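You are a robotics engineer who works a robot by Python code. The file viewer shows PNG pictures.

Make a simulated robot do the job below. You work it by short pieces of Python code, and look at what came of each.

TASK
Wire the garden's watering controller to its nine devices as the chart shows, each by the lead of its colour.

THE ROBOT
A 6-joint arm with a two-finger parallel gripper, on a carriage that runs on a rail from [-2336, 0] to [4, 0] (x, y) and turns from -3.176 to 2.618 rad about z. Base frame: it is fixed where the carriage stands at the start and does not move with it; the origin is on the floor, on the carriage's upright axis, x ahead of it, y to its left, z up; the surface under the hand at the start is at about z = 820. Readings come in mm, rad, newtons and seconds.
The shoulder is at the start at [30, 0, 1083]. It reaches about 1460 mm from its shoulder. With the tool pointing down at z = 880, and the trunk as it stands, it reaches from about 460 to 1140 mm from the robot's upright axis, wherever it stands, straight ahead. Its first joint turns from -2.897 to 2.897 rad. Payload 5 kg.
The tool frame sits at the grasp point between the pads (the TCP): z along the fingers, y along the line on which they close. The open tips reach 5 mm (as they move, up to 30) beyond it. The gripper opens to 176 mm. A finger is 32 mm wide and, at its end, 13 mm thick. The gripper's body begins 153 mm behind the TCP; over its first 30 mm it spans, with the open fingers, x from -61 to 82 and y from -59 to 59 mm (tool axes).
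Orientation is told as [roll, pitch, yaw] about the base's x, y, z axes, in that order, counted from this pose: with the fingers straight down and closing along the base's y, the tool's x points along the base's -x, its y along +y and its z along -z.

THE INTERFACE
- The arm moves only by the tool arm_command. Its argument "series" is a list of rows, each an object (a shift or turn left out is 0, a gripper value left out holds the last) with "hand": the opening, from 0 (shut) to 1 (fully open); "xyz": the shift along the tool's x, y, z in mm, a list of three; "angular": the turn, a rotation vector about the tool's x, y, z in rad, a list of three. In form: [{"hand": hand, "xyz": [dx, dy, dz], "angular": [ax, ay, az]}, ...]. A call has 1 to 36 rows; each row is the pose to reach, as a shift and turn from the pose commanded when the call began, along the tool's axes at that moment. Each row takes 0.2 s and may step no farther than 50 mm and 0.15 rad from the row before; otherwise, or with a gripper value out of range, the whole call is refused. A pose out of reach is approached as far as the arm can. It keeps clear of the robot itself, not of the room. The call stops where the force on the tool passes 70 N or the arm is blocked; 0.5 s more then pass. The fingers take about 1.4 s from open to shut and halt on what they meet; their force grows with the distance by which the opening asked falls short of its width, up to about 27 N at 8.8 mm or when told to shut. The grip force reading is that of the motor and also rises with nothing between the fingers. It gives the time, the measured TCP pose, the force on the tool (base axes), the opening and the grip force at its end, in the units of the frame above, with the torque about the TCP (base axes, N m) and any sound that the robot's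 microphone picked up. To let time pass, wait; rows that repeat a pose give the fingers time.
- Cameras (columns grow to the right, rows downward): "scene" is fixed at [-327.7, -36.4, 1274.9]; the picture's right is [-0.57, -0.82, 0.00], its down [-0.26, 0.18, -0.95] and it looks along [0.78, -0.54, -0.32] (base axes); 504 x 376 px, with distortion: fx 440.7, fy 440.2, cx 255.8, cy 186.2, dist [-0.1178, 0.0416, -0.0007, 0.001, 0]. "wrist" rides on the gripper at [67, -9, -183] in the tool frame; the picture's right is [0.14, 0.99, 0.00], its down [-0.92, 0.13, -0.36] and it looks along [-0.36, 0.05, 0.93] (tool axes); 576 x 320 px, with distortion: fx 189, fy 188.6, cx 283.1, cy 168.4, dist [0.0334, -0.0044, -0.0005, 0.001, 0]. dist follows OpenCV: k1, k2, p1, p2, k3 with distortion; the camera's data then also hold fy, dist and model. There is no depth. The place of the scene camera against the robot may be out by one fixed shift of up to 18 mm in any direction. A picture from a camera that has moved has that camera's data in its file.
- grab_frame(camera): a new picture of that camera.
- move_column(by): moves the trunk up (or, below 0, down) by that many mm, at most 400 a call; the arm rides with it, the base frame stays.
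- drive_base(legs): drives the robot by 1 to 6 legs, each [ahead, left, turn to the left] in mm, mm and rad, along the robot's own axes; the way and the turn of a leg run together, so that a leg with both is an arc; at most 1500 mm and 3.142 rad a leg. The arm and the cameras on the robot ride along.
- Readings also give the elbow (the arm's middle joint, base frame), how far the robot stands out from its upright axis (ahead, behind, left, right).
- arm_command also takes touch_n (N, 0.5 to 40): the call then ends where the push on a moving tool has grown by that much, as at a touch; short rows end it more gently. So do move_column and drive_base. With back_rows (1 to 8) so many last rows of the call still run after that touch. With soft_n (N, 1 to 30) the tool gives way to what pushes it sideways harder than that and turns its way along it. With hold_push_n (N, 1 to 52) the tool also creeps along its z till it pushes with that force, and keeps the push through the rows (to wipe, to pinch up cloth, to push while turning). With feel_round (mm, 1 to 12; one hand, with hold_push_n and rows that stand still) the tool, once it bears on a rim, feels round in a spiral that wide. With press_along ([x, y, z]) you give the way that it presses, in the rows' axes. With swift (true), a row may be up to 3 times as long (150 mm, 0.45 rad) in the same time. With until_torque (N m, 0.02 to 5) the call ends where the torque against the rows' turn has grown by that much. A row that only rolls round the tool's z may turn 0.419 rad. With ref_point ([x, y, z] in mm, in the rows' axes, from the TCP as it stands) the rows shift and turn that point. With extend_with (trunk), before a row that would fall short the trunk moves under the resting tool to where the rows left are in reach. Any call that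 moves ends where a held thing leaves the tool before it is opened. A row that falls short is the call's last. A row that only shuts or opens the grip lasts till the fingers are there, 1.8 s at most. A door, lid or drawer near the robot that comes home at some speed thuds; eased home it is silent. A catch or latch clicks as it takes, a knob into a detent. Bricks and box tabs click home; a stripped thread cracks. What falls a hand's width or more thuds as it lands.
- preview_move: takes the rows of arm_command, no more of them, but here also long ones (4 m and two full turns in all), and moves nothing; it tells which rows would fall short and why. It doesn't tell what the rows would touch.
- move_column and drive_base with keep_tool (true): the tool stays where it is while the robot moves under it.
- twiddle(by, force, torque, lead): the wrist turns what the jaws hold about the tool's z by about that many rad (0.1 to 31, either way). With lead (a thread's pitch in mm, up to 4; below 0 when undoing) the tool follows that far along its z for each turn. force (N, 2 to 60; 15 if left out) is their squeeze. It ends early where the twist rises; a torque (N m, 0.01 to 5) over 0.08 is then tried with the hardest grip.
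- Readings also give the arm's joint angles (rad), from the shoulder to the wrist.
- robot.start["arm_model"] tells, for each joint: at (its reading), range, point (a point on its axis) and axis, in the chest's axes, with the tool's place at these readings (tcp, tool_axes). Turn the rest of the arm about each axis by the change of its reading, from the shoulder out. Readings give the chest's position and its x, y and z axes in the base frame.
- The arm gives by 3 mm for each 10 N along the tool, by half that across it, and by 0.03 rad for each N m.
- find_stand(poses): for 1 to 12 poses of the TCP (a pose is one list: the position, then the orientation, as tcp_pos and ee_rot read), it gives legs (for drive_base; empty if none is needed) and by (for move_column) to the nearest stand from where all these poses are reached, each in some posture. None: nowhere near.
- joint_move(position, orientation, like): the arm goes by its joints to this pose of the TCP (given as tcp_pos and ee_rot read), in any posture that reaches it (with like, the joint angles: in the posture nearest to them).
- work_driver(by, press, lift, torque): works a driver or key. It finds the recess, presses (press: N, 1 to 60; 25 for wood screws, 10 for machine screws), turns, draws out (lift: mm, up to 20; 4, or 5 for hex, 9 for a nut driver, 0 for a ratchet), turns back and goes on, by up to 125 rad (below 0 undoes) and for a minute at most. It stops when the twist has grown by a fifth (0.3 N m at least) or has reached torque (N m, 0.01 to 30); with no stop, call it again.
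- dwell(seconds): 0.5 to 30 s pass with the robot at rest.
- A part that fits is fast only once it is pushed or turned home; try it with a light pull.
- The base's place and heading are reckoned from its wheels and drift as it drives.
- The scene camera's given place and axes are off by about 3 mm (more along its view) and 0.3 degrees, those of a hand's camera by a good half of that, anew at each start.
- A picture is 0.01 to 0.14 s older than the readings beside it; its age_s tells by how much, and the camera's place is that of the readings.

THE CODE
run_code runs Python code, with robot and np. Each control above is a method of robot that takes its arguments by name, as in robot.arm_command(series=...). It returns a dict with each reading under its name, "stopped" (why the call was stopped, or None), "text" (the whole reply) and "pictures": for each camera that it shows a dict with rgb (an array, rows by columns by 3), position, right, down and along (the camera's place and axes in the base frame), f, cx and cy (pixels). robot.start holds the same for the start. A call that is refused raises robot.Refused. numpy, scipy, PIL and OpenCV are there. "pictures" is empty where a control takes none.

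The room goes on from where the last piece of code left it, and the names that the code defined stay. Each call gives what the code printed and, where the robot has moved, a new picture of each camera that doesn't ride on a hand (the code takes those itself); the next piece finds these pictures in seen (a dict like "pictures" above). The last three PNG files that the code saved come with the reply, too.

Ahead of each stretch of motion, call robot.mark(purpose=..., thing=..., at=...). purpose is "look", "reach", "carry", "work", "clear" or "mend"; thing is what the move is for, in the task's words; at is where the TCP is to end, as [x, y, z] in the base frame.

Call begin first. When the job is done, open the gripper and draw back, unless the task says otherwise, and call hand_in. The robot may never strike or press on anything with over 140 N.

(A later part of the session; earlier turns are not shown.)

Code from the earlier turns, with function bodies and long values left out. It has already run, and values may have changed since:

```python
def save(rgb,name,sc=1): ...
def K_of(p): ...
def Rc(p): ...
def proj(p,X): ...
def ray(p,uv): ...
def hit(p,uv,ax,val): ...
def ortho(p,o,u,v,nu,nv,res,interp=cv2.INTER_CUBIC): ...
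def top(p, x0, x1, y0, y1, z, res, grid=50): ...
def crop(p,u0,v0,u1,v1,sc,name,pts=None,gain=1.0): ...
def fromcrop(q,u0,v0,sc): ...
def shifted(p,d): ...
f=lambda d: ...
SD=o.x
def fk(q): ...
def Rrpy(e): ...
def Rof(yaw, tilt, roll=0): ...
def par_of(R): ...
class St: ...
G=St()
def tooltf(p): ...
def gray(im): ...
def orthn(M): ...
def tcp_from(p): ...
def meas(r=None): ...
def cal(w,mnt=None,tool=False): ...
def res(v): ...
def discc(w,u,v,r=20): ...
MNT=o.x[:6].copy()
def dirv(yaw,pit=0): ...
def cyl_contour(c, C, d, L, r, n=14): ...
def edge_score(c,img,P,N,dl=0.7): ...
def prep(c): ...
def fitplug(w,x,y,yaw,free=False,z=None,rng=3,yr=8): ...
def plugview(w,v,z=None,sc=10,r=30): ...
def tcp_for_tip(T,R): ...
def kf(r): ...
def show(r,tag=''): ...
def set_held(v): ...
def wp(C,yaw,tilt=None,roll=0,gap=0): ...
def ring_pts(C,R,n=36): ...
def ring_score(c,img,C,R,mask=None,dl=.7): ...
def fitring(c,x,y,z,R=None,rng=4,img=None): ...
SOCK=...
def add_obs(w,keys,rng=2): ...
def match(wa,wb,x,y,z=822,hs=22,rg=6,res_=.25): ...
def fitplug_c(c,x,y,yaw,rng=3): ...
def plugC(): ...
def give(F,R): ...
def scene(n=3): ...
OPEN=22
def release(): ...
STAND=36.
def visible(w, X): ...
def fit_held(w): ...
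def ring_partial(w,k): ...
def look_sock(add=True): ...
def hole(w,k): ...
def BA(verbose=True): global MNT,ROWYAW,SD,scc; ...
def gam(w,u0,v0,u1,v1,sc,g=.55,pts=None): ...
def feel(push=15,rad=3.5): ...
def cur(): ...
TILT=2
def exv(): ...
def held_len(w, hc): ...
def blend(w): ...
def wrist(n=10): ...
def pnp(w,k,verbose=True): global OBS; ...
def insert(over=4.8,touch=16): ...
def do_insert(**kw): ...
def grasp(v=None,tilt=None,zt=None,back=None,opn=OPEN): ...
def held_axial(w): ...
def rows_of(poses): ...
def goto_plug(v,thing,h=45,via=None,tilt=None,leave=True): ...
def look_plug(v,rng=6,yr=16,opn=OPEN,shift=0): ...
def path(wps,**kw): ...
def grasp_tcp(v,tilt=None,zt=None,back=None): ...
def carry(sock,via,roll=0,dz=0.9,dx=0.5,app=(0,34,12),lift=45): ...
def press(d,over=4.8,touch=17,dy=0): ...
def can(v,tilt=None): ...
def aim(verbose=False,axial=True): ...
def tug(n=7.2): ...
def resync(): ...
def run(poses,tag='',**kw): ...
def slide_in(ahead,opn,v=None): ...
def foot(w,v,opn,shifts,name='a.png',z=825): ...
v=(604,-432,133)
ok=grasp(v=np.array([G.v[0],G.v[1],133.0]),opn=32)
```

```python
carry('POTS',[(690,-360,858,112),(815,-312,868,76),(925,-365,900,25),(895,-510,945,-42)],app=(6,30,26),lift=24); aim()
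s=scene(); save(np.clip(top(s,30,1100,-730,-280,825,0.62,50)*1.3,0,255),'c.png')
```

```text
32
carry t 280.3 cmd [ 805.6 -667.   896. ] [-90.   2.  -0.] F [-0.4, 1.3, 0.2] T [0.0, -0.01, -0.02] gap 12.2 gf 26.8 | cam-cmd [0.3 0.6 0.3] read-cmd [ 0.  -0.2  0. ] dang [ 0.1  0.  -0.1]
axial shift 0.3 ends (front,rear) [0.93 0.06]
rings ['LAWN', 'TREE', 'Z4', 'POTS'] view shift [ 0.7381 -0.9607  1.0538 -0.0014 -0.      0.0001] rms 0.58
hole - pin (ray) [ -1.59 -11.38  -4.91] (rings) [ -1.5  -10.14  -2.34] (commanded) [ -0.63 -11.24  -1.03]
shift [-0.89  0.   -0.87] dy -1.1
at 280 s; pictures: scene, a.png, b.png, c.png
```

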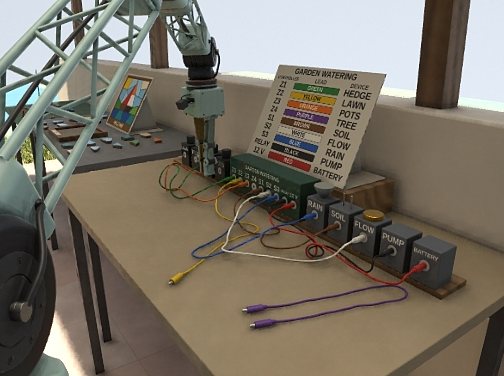

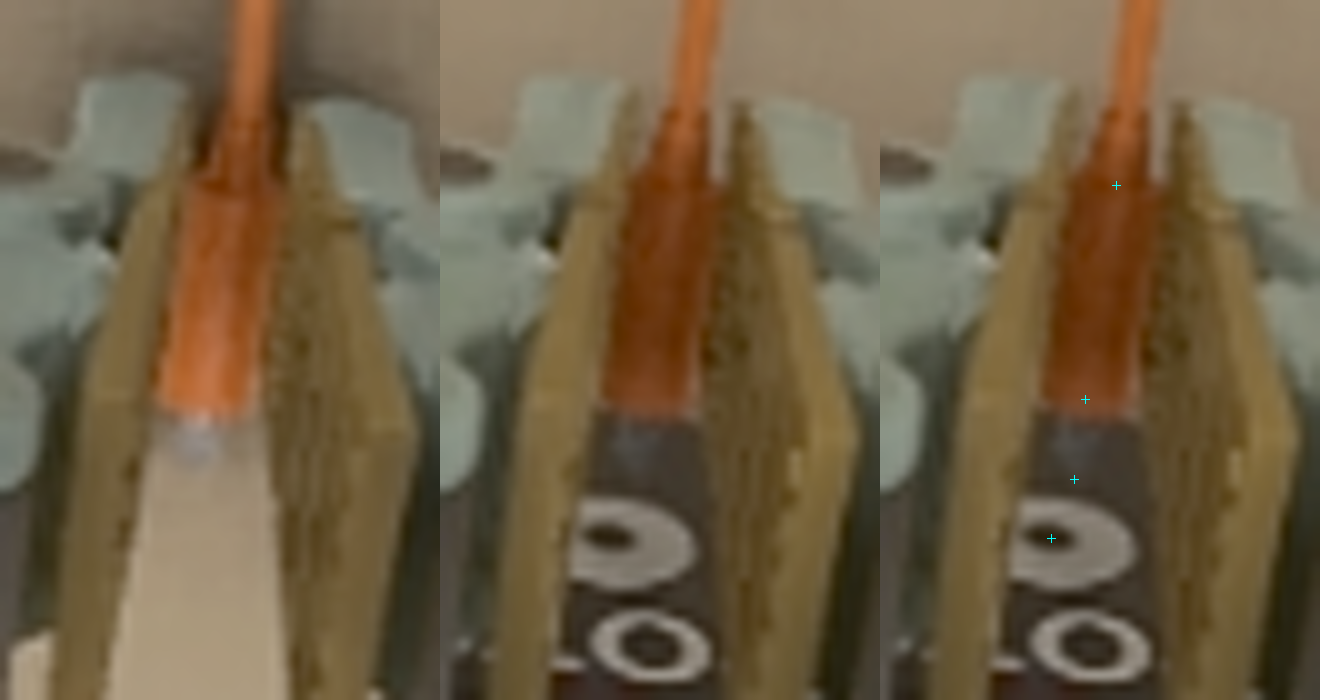

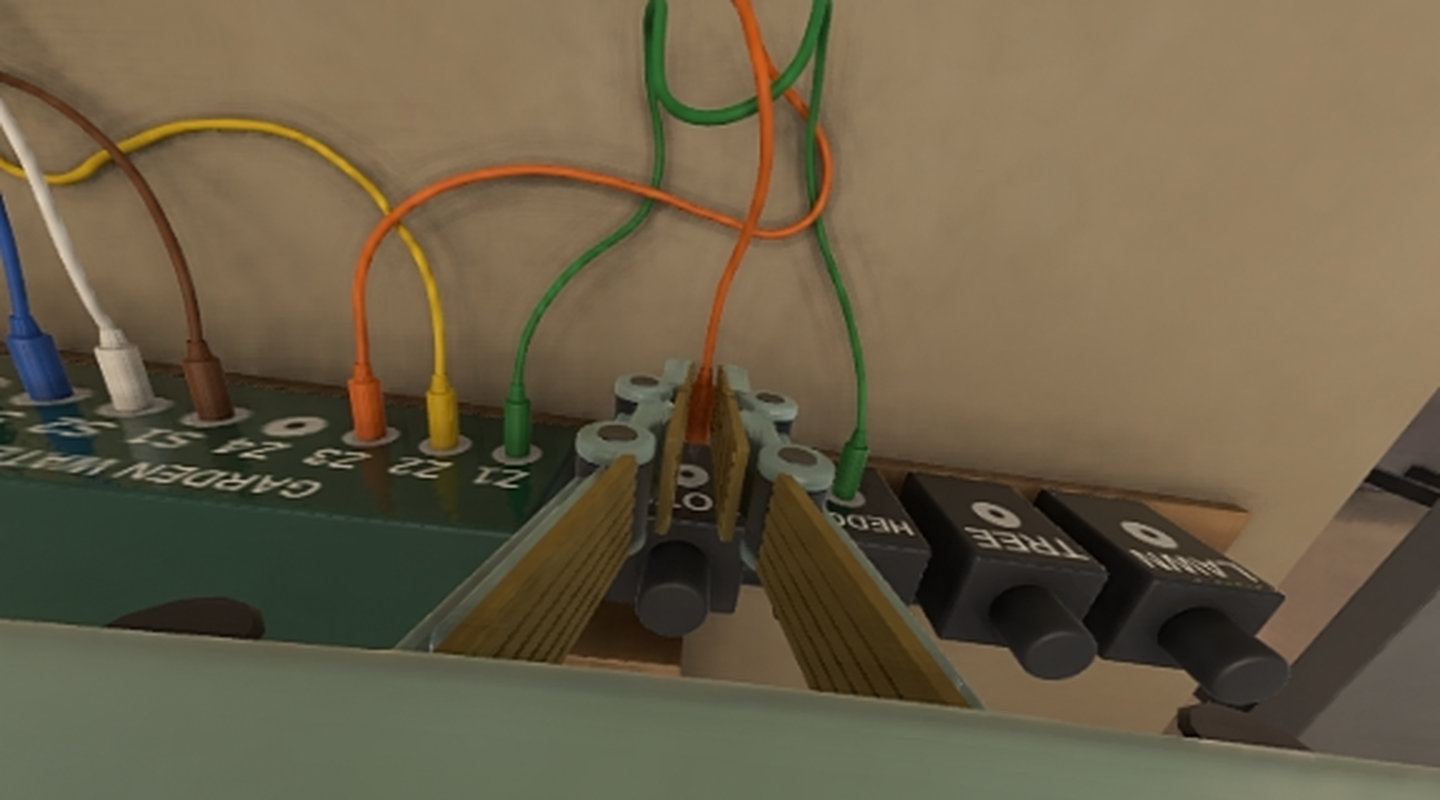

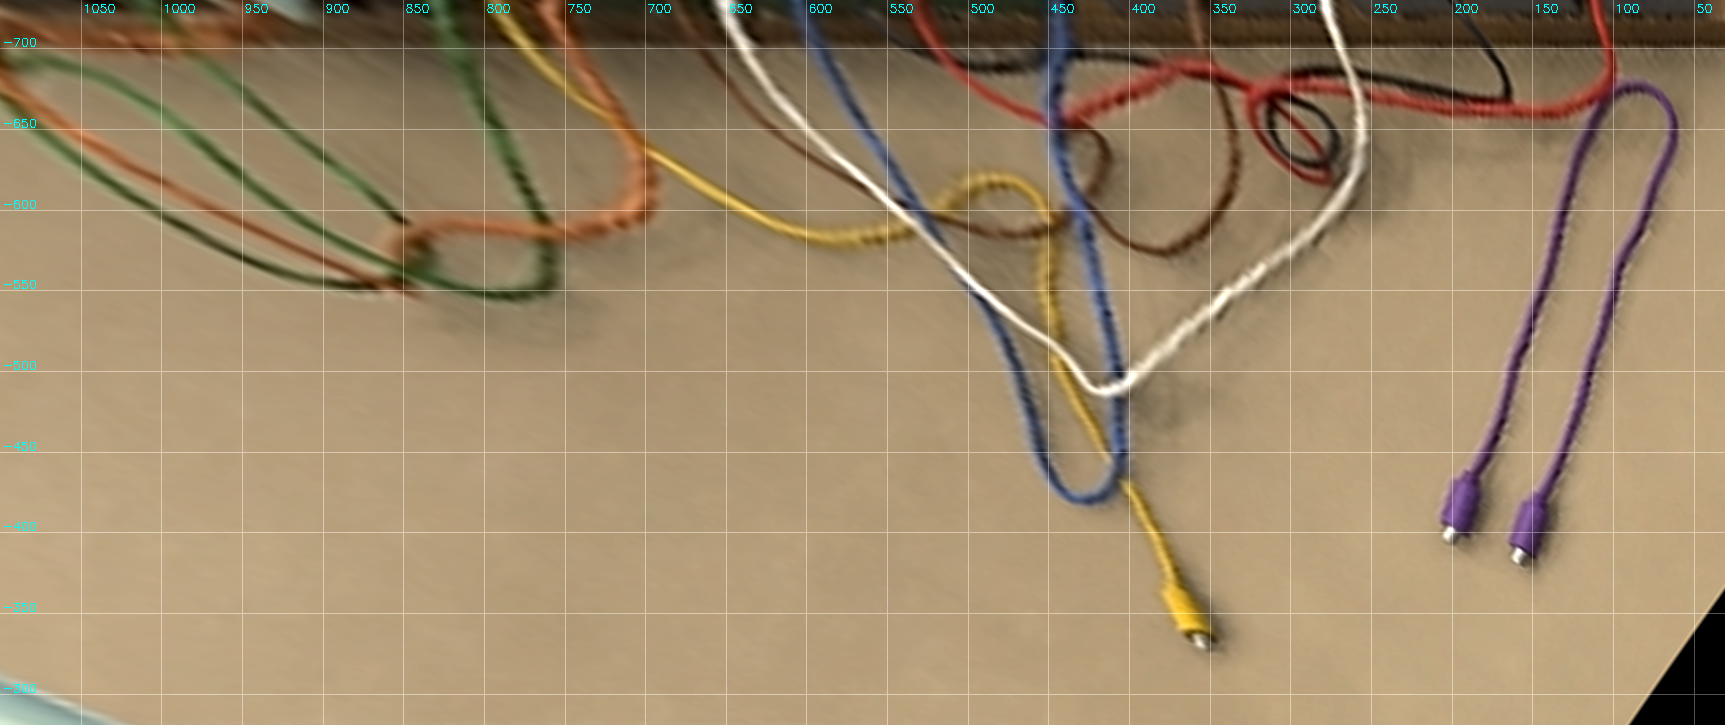

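```python
s=scene(6); crop(s,140,135,260,225,12,'a.png',gain=1.25); print(G.r['force'])
```

```text
[-0.4, 1.3, 0.2]
at 280 s; pictures: a.png
```

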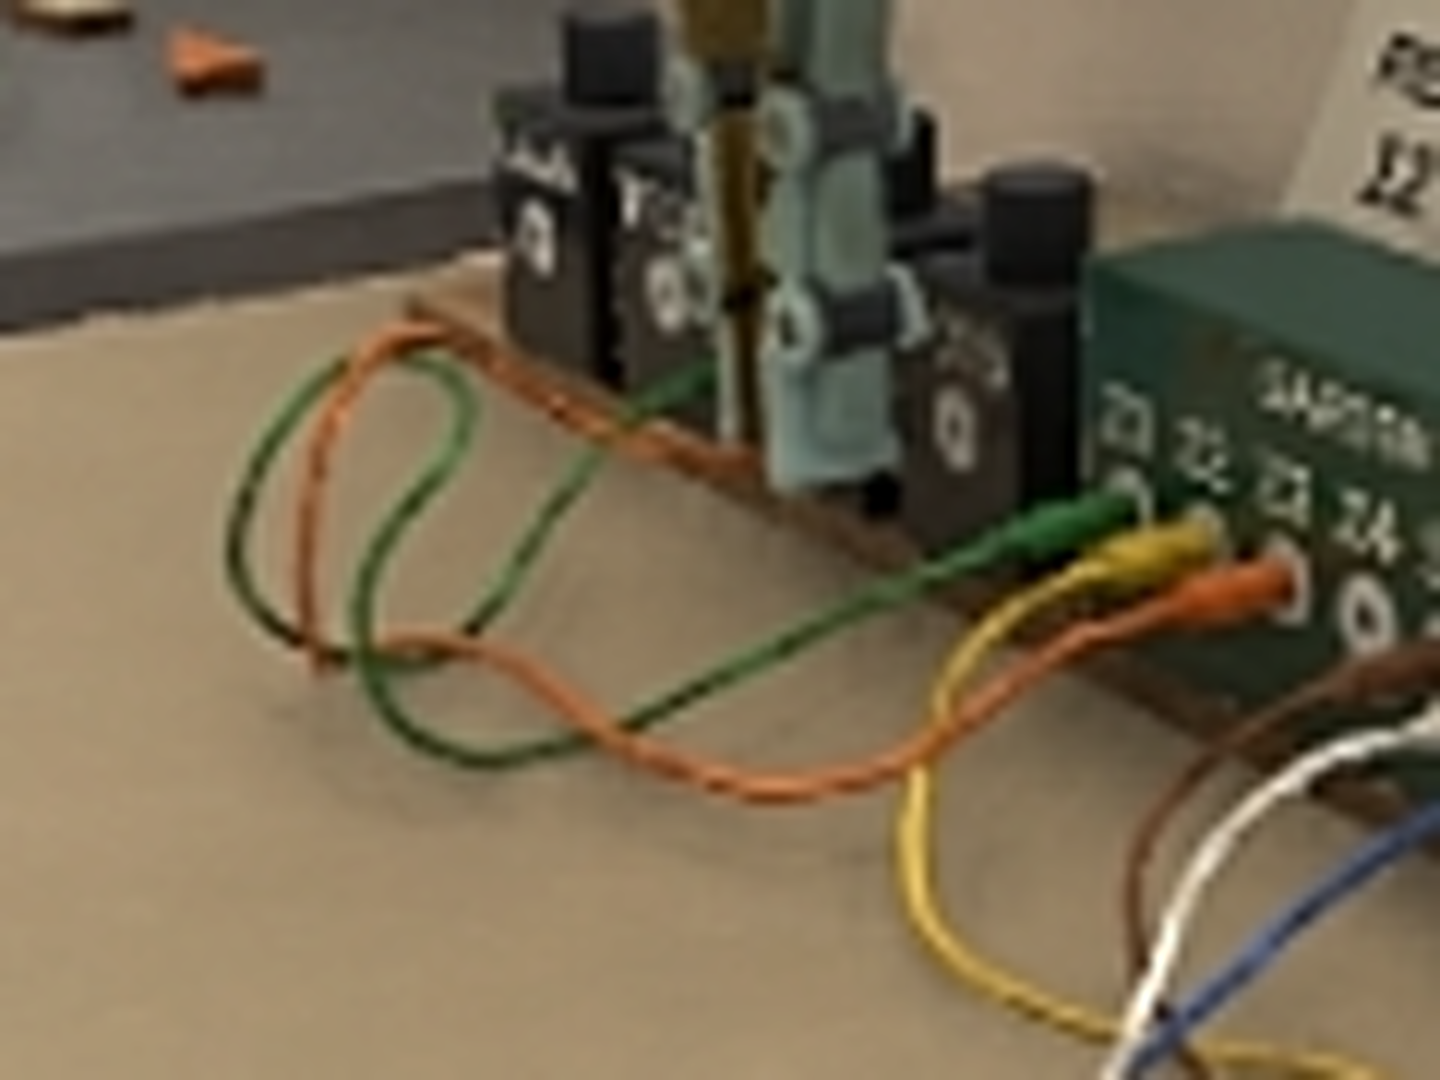

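```python
G.d[0]=-1.15; do_insert(); s=scene(6); crop(s,140,135,260,225,8,'c.png',gain=1.25)
```

```text
push t 282.7 cmd [ 804.5 -692.3  894.9] [-90.   2.  -0.] F [-3.5, 14.8, 5.8] T [0.23, 0.12, -0.1] gap 12.2 gf 26.3 | cam-cmd [-0.5  3.7  1.3] read-cmd [-0.   6.1  0.2] dang [ 0.1 -0.4 -0.1]
   >> heard: snap
plug - socket [-1.3 15.7  1.7]
pull t 283.6 cmd [ 803.9 -685.   895.3] [-90.   2.  -0.] F [0.7, -4.1, 2.1] T [-0.15, -0.02, 0.04] gap 12.2 gf 26.4 | cam-cmd [-0.8 -0.4 -0. ] read-cmd [ 0.4 -0.8 -0.5] dang [ 0.2  0.3 -0. ]
   >> mean force: [0.99, -3.12, 2.52]
plug - socket [-0.9 16.8  1. ]
HOLDS
at 284 s; pictures: scene, a.png, b.png, c.png
```

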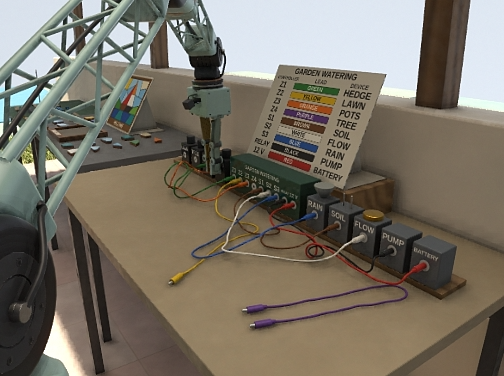

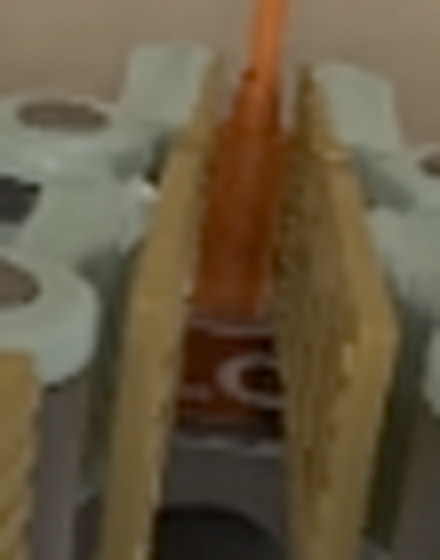

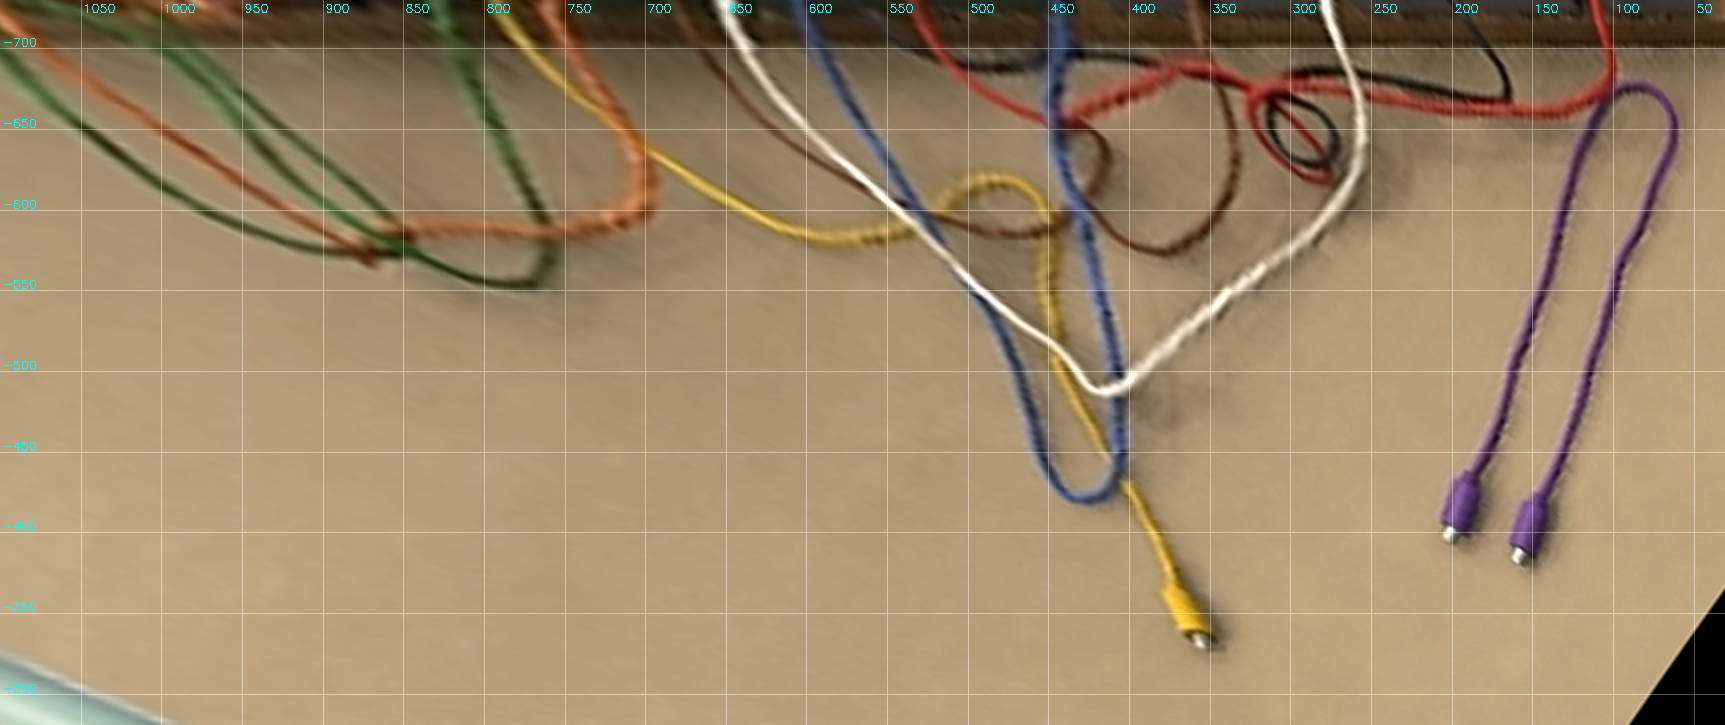

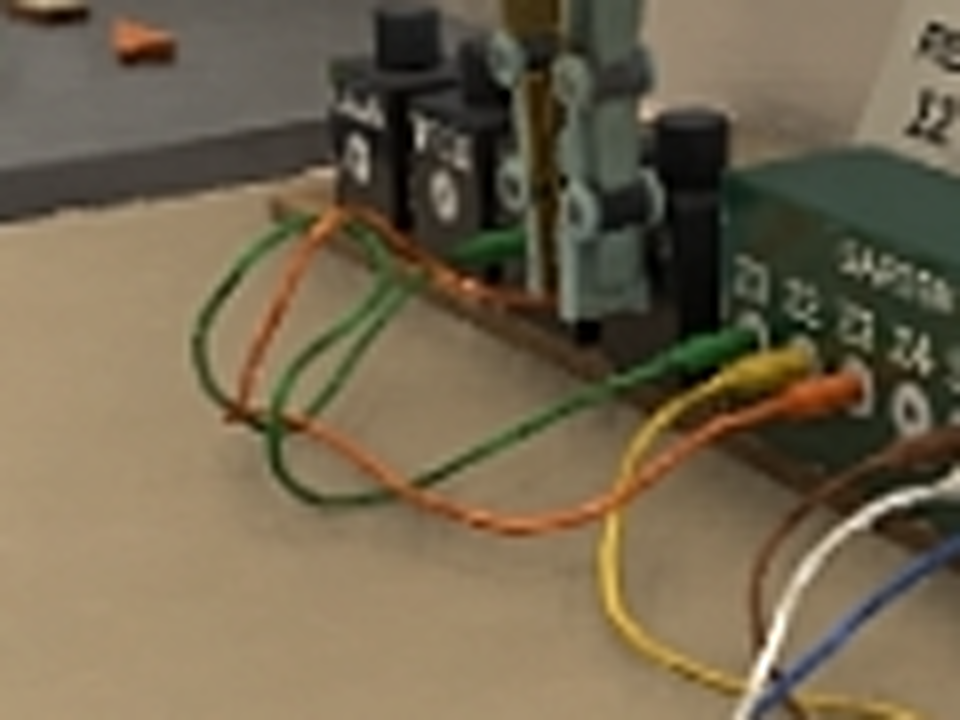

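```python
v=(363,-348,111); goto_plug(v,'yellow lead, second plug',via=[[700,-610,975,-45,TILT,0,OPEN+1],[500,-450,960,45,TILT,0,OPEN+2]]); look_plug(v); print(G.r['joint angles']); s=scene(6); crop(s,140,135,300,255,8,'c.png',gain=1.25)
```

```text
open t 285.0 cmd [ 804.1 -685.2  895.4] [-89.9   2.1  -0. ] F [-0.1, 0.1, -0.1] T [-0.03, 0.0, -0.04] gap 21.8 gf 0.1 | cam-cmd [ 0.4 -1.6  0.5] read-cmd [ 1.2 -0.1  0.1] dang [0.2 0.2 0. ]
   >> mean force: [-0.48, -0.47, -0.15]
over t 290.7 cmd [ 366.4 -354.7  896.1] [111.    2.   -0.1] F [-0.4, -0.1, 0.7] T [0.03, 0.02, 0.01] gap 26.1 gf 0.0 | cam-cmd [0.5 0.6 1.1] read-cmd [-0.   0.3 -0.5] dang [ 0.   0.1 -0.2]
plug [ 363.06 -348.29  115.54] 4.13
[0.826, 0.415, 0.0, 2.393, 0.054, 0.368, -2.812]
at 291 s; pictures: scene, a.png, b.png, c.png
```

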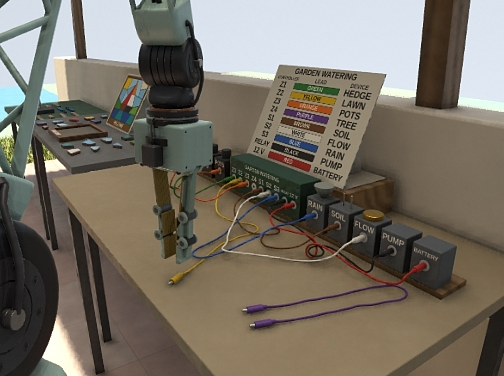

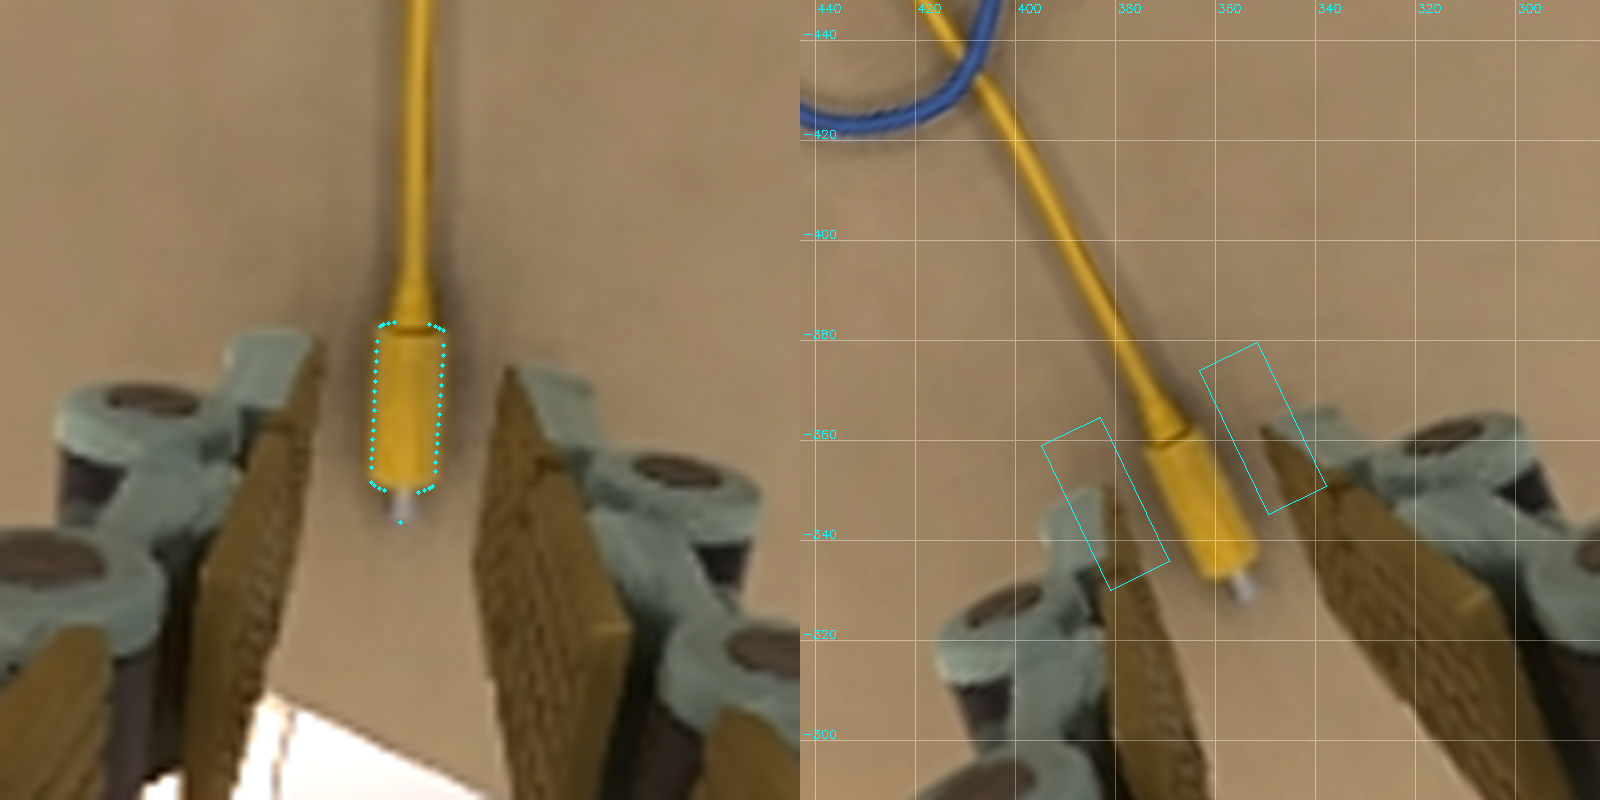

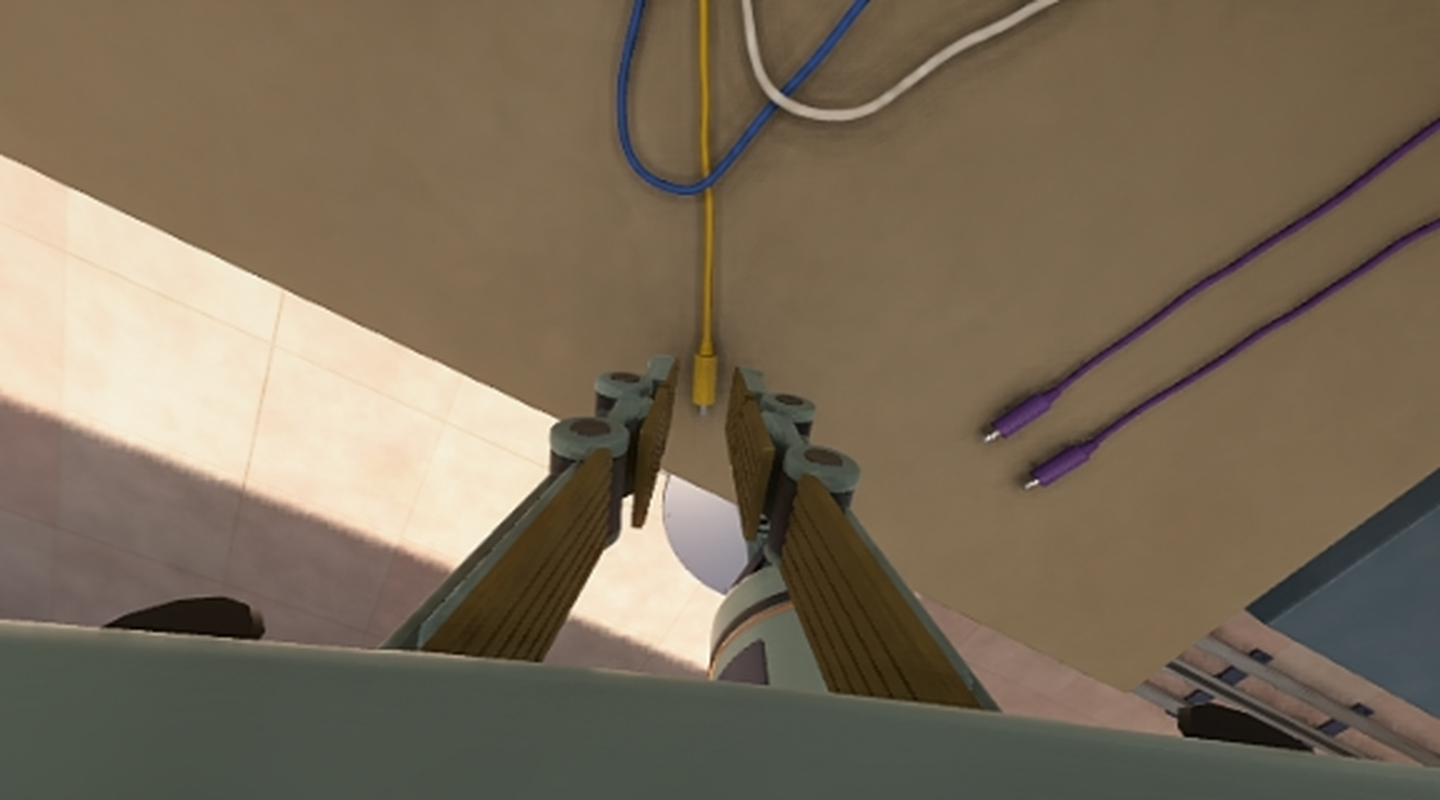

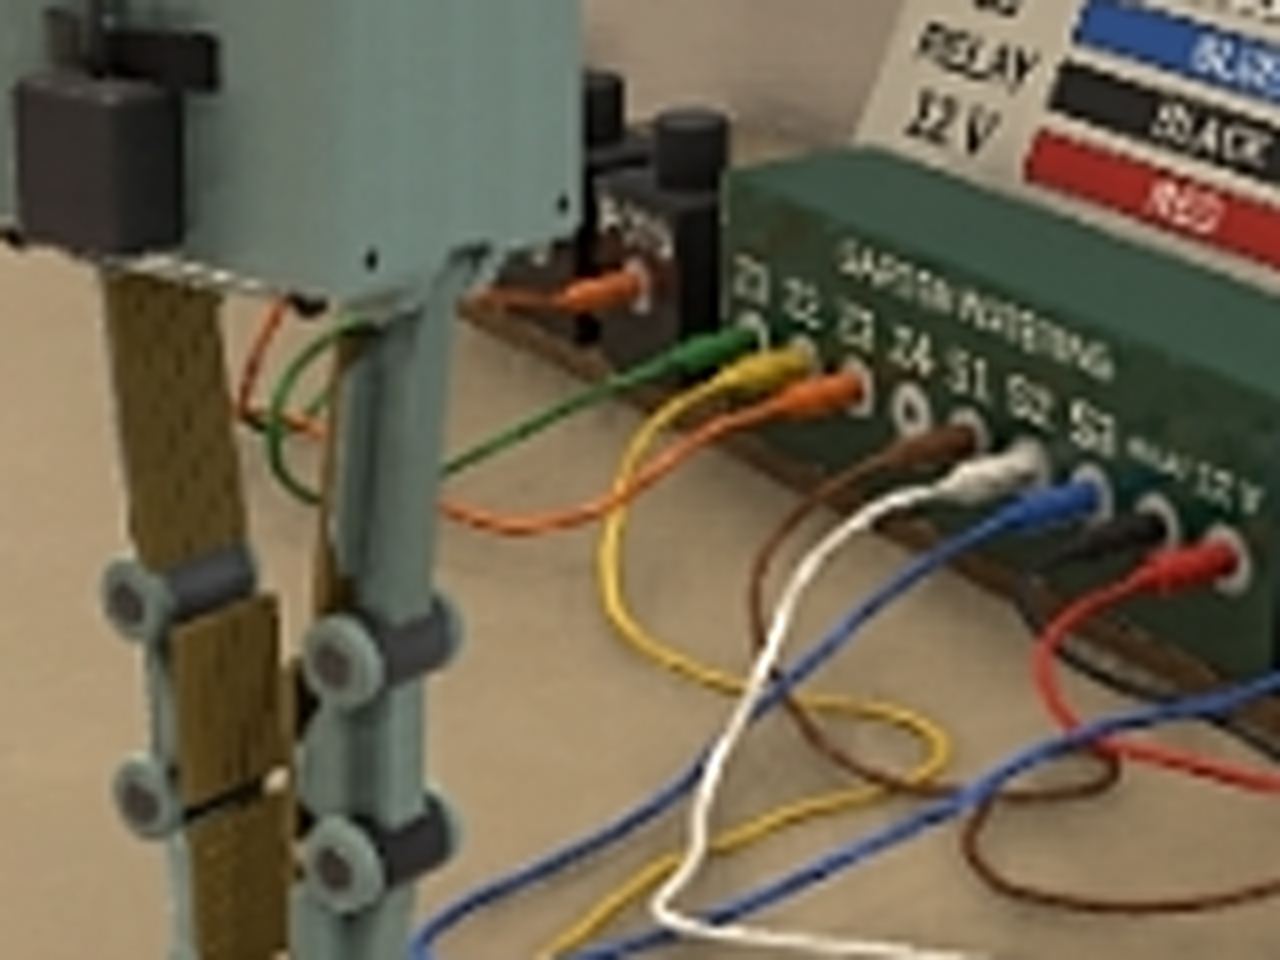

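```python
old=dict(SOCK); oldM=(MNT.copy(),SD.copy())
if grasp():
    C=plugC(); c=cur()
    W=[wp(C+[6,2,12],c[3]-4),wp((520,-318,841),66),wp((760,-318,843),26),wp((965,-335,850),8),wp((1045,-375,866),-12)]
    P=path(W,vmax=46,amax=0.145,ramp=3); pv=robot.preview_move(series=rows_of(P))['text']; print(len(P),pv)
    assert 'every row is in reach' in pv
    robot.mark(purpose='carry',thing='yellow lead, second plug to LAWN',at=W[-1][:3])
    run(P,'carry'); s=scene(); save(np.clip(top(s,30,1100,-730,-280,825,0.62,50)*1.3,0,255),'b.png'); crop(s,80,135,340,300,5,'a.png',gain=1.2)
dv=BA()
```

```text
down t 292.1 cmd [ 366.5 -355.8  850.3] [115.5   2.    0. ] F [1.0, -0.2, -0.1] T [0.02, 0.0, 0.0] gap 21.9 gf 0.0 | cam-cmd [ 0.6 -0.1  0.4] read-cmd [-0.4  0.5 -0.4] dang [-0.   0.1  0.1]
shut t 292.8 cmd [ 366.5 -355.7  850.3] [115.5   2.1   0.1] F [-0.2, -0.7, 0.7] T [0.0, 0.04, 0.02] gap 11.8 gf 26.6 | cam-cmd [ 0.5 -0.1  0.4] read-cmd [-0.6  0.5 -0.4] dang [0.  0.1 0.1]
   >> mean force: [-0.02, 0.02, -0.2]
held [-7.33  0.   24.72] [-1.02  0.49]
22 every row is in reach
carry t 297.7 cmd [1035.6 -373.6  890.9] [-12.    2.    0.1] F [0.3, -0.8, -0.8] T [0.03, -0.03, -0.01] gap 11.8 gf 26.9 | cam-cmd [-0.3 -1.1 -0.4] read-cmd [-0.6  0.9  0.6] dang [ 0.  -0.   0.3]
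mount [  1.7337   1.6123  -1.1971  -0.0033   0.0012  -0.0032 825.      17.8613   3.2344  27.2358  15.773 ]
row [-710.61   -0.5   870.51] +- [0.32 0.78 0.38] scene [-3.0687 -8.5878 -6.563  -0.0001  0.0043 -0.0061] rms 0.59
{'LAWN': 1044.4, 'TREE': 964.3, 'HEDGE': 884.2, 'POTS': 804.2, 'Z1': 720.0, 'Z2': 686.0, 'Z3': 651.9, 'Z4': 617.8, 'S1': 583.8, 'S2': 549.7, 'S3': 515.7, 'RELAY': 481.6, '12V': 447.6, 'RAIN': 368.5, 'SOIL': 293.4, 'FLOW': 218.4, 'PUMP': 143.4, 'BATTERY': 68.5}
[[-0.1833 -0.3204  0.4451 -0.0005  0.0004  0.0008]
 [ 0.1264 -0.2227  0.6136 -0.0005 -0.0003  0.0007]]
at 298 s; pictures: scene, c.png, b.png, a.png
```

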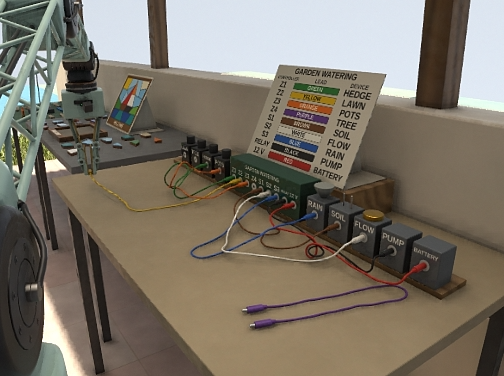

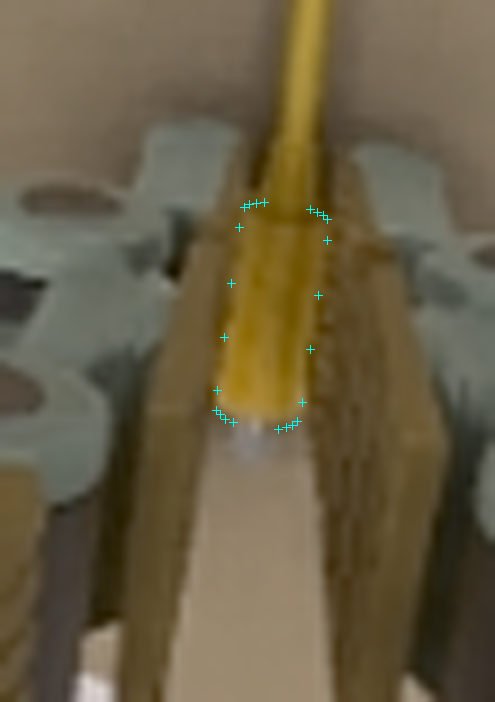

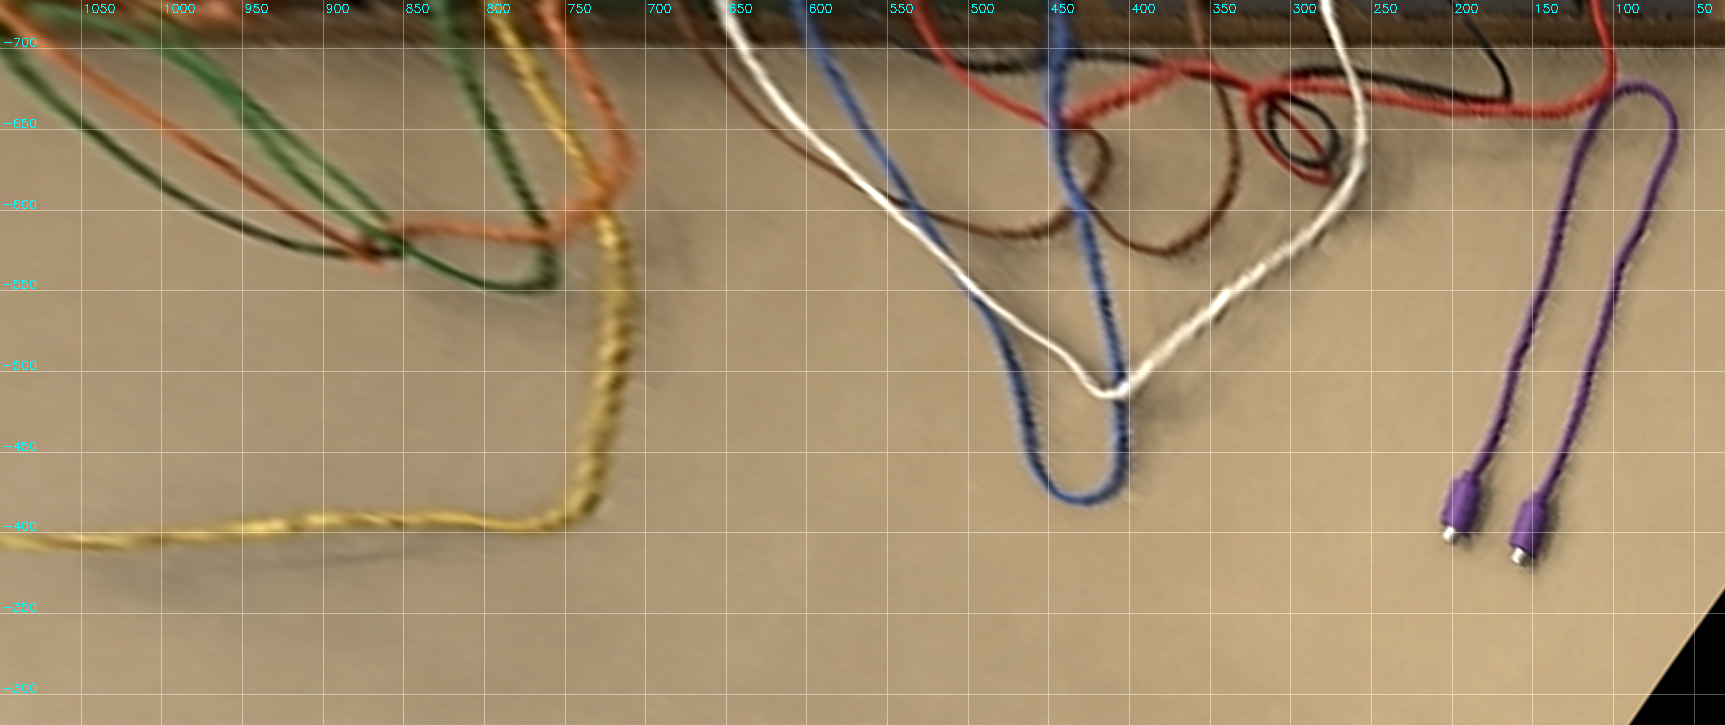

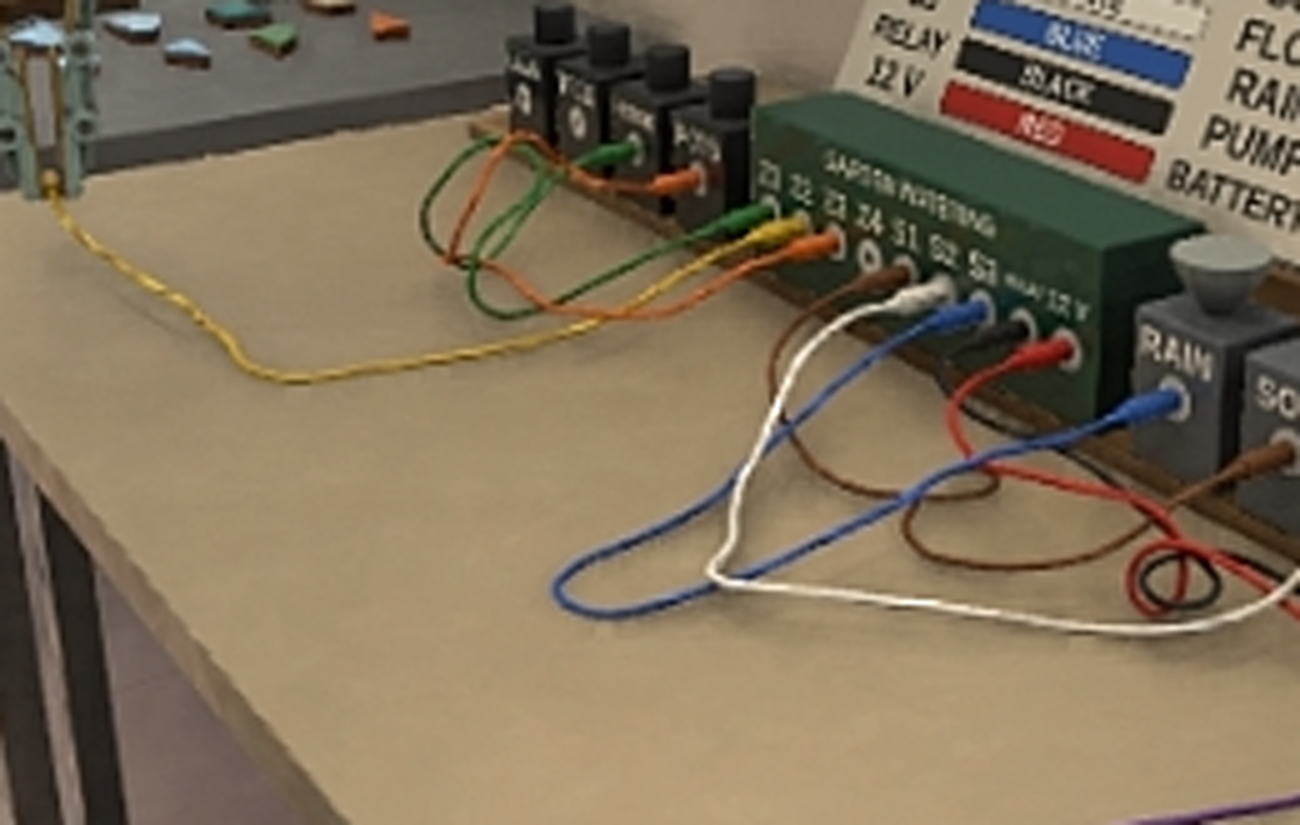

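```python
print('old mount',oldM[0].round(4),'old LAWN',old['LAWN'].round(1),'new',SOCK['LAWN'].round(1))
S=SOCK['LAWN']; G.sock='LAWN'; G.roll=28; end=S+[0.3,STAND+1,0.9]
W=[wp((1052,-490,884),-50,roll=13),wp(end+[1,40,10],-86,roll=27),wp(end,-90,roll=28)]
P=path(W,vmax=46,amax=0.145,ramp=3); pv=robot.preview_move(series=rows_of(P))['text']; print(len(P),pv)
assert 'every row is in reach' in pv
robot.mark(purpose='carry',thing='yellow lead, second plug to LAWN',at=W[-1][:3])
run(P,'carry'); G.w=wrist(); aim(verbose=True); print(G.r['joint angles'])
s=scene(); crop(s,80,115,340,280,5,'c.png',gain=1.2)
```

```text
old mount [ 1.9645  1.6788 -0.9502 -0.0032  0.0012 -0.0023] old LAWN [1045.2 -712.1  870.5] new [1044.4 -710.9  870.5]
14 every row is in reach
carry t 301.0 cmd [1033.6 -665.7  892.1] [-90.    2.   28.1] F [0.0, -0.6, -1.5] T [-0.03, -0.03, -0.01] gap 11.8 gf 26.8 | cam-cmd [ 0.7  0.2 -0.5] read-cmd [-0.  -0.5 -0.4] dang [ 0.1 -0.1  0.2]
axial shift -0.6 ends (front,rear) [ 0.83 -0.54]
   TREE [-0.04 -1.13 11.02] 5.5 True
rings ['TREE', 'LAWN'] view shift [ 0.1452 -0.6439  0.1399 -0.0005 -0.0007 -0.001 ] rms 0.49
[ 0.  -0.6  0.   1.   0.1 -0.6  0.2 -0.3 -0.3 -0.5]
hole - pin (ray) [ -0.26 -12.35  -1.81] (rings) [ -1.23 -11.51  -0.07] (commanded) [ -0.71 -12.65  -0.01]
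shift [-1.13  0.    0.71] dy -1.14
[0.658, 1.157, 0.0, 0.761, 0.365, 0.836, 0.728]
at 301 s; pictures: scene, a.png, b.png, c.png
```

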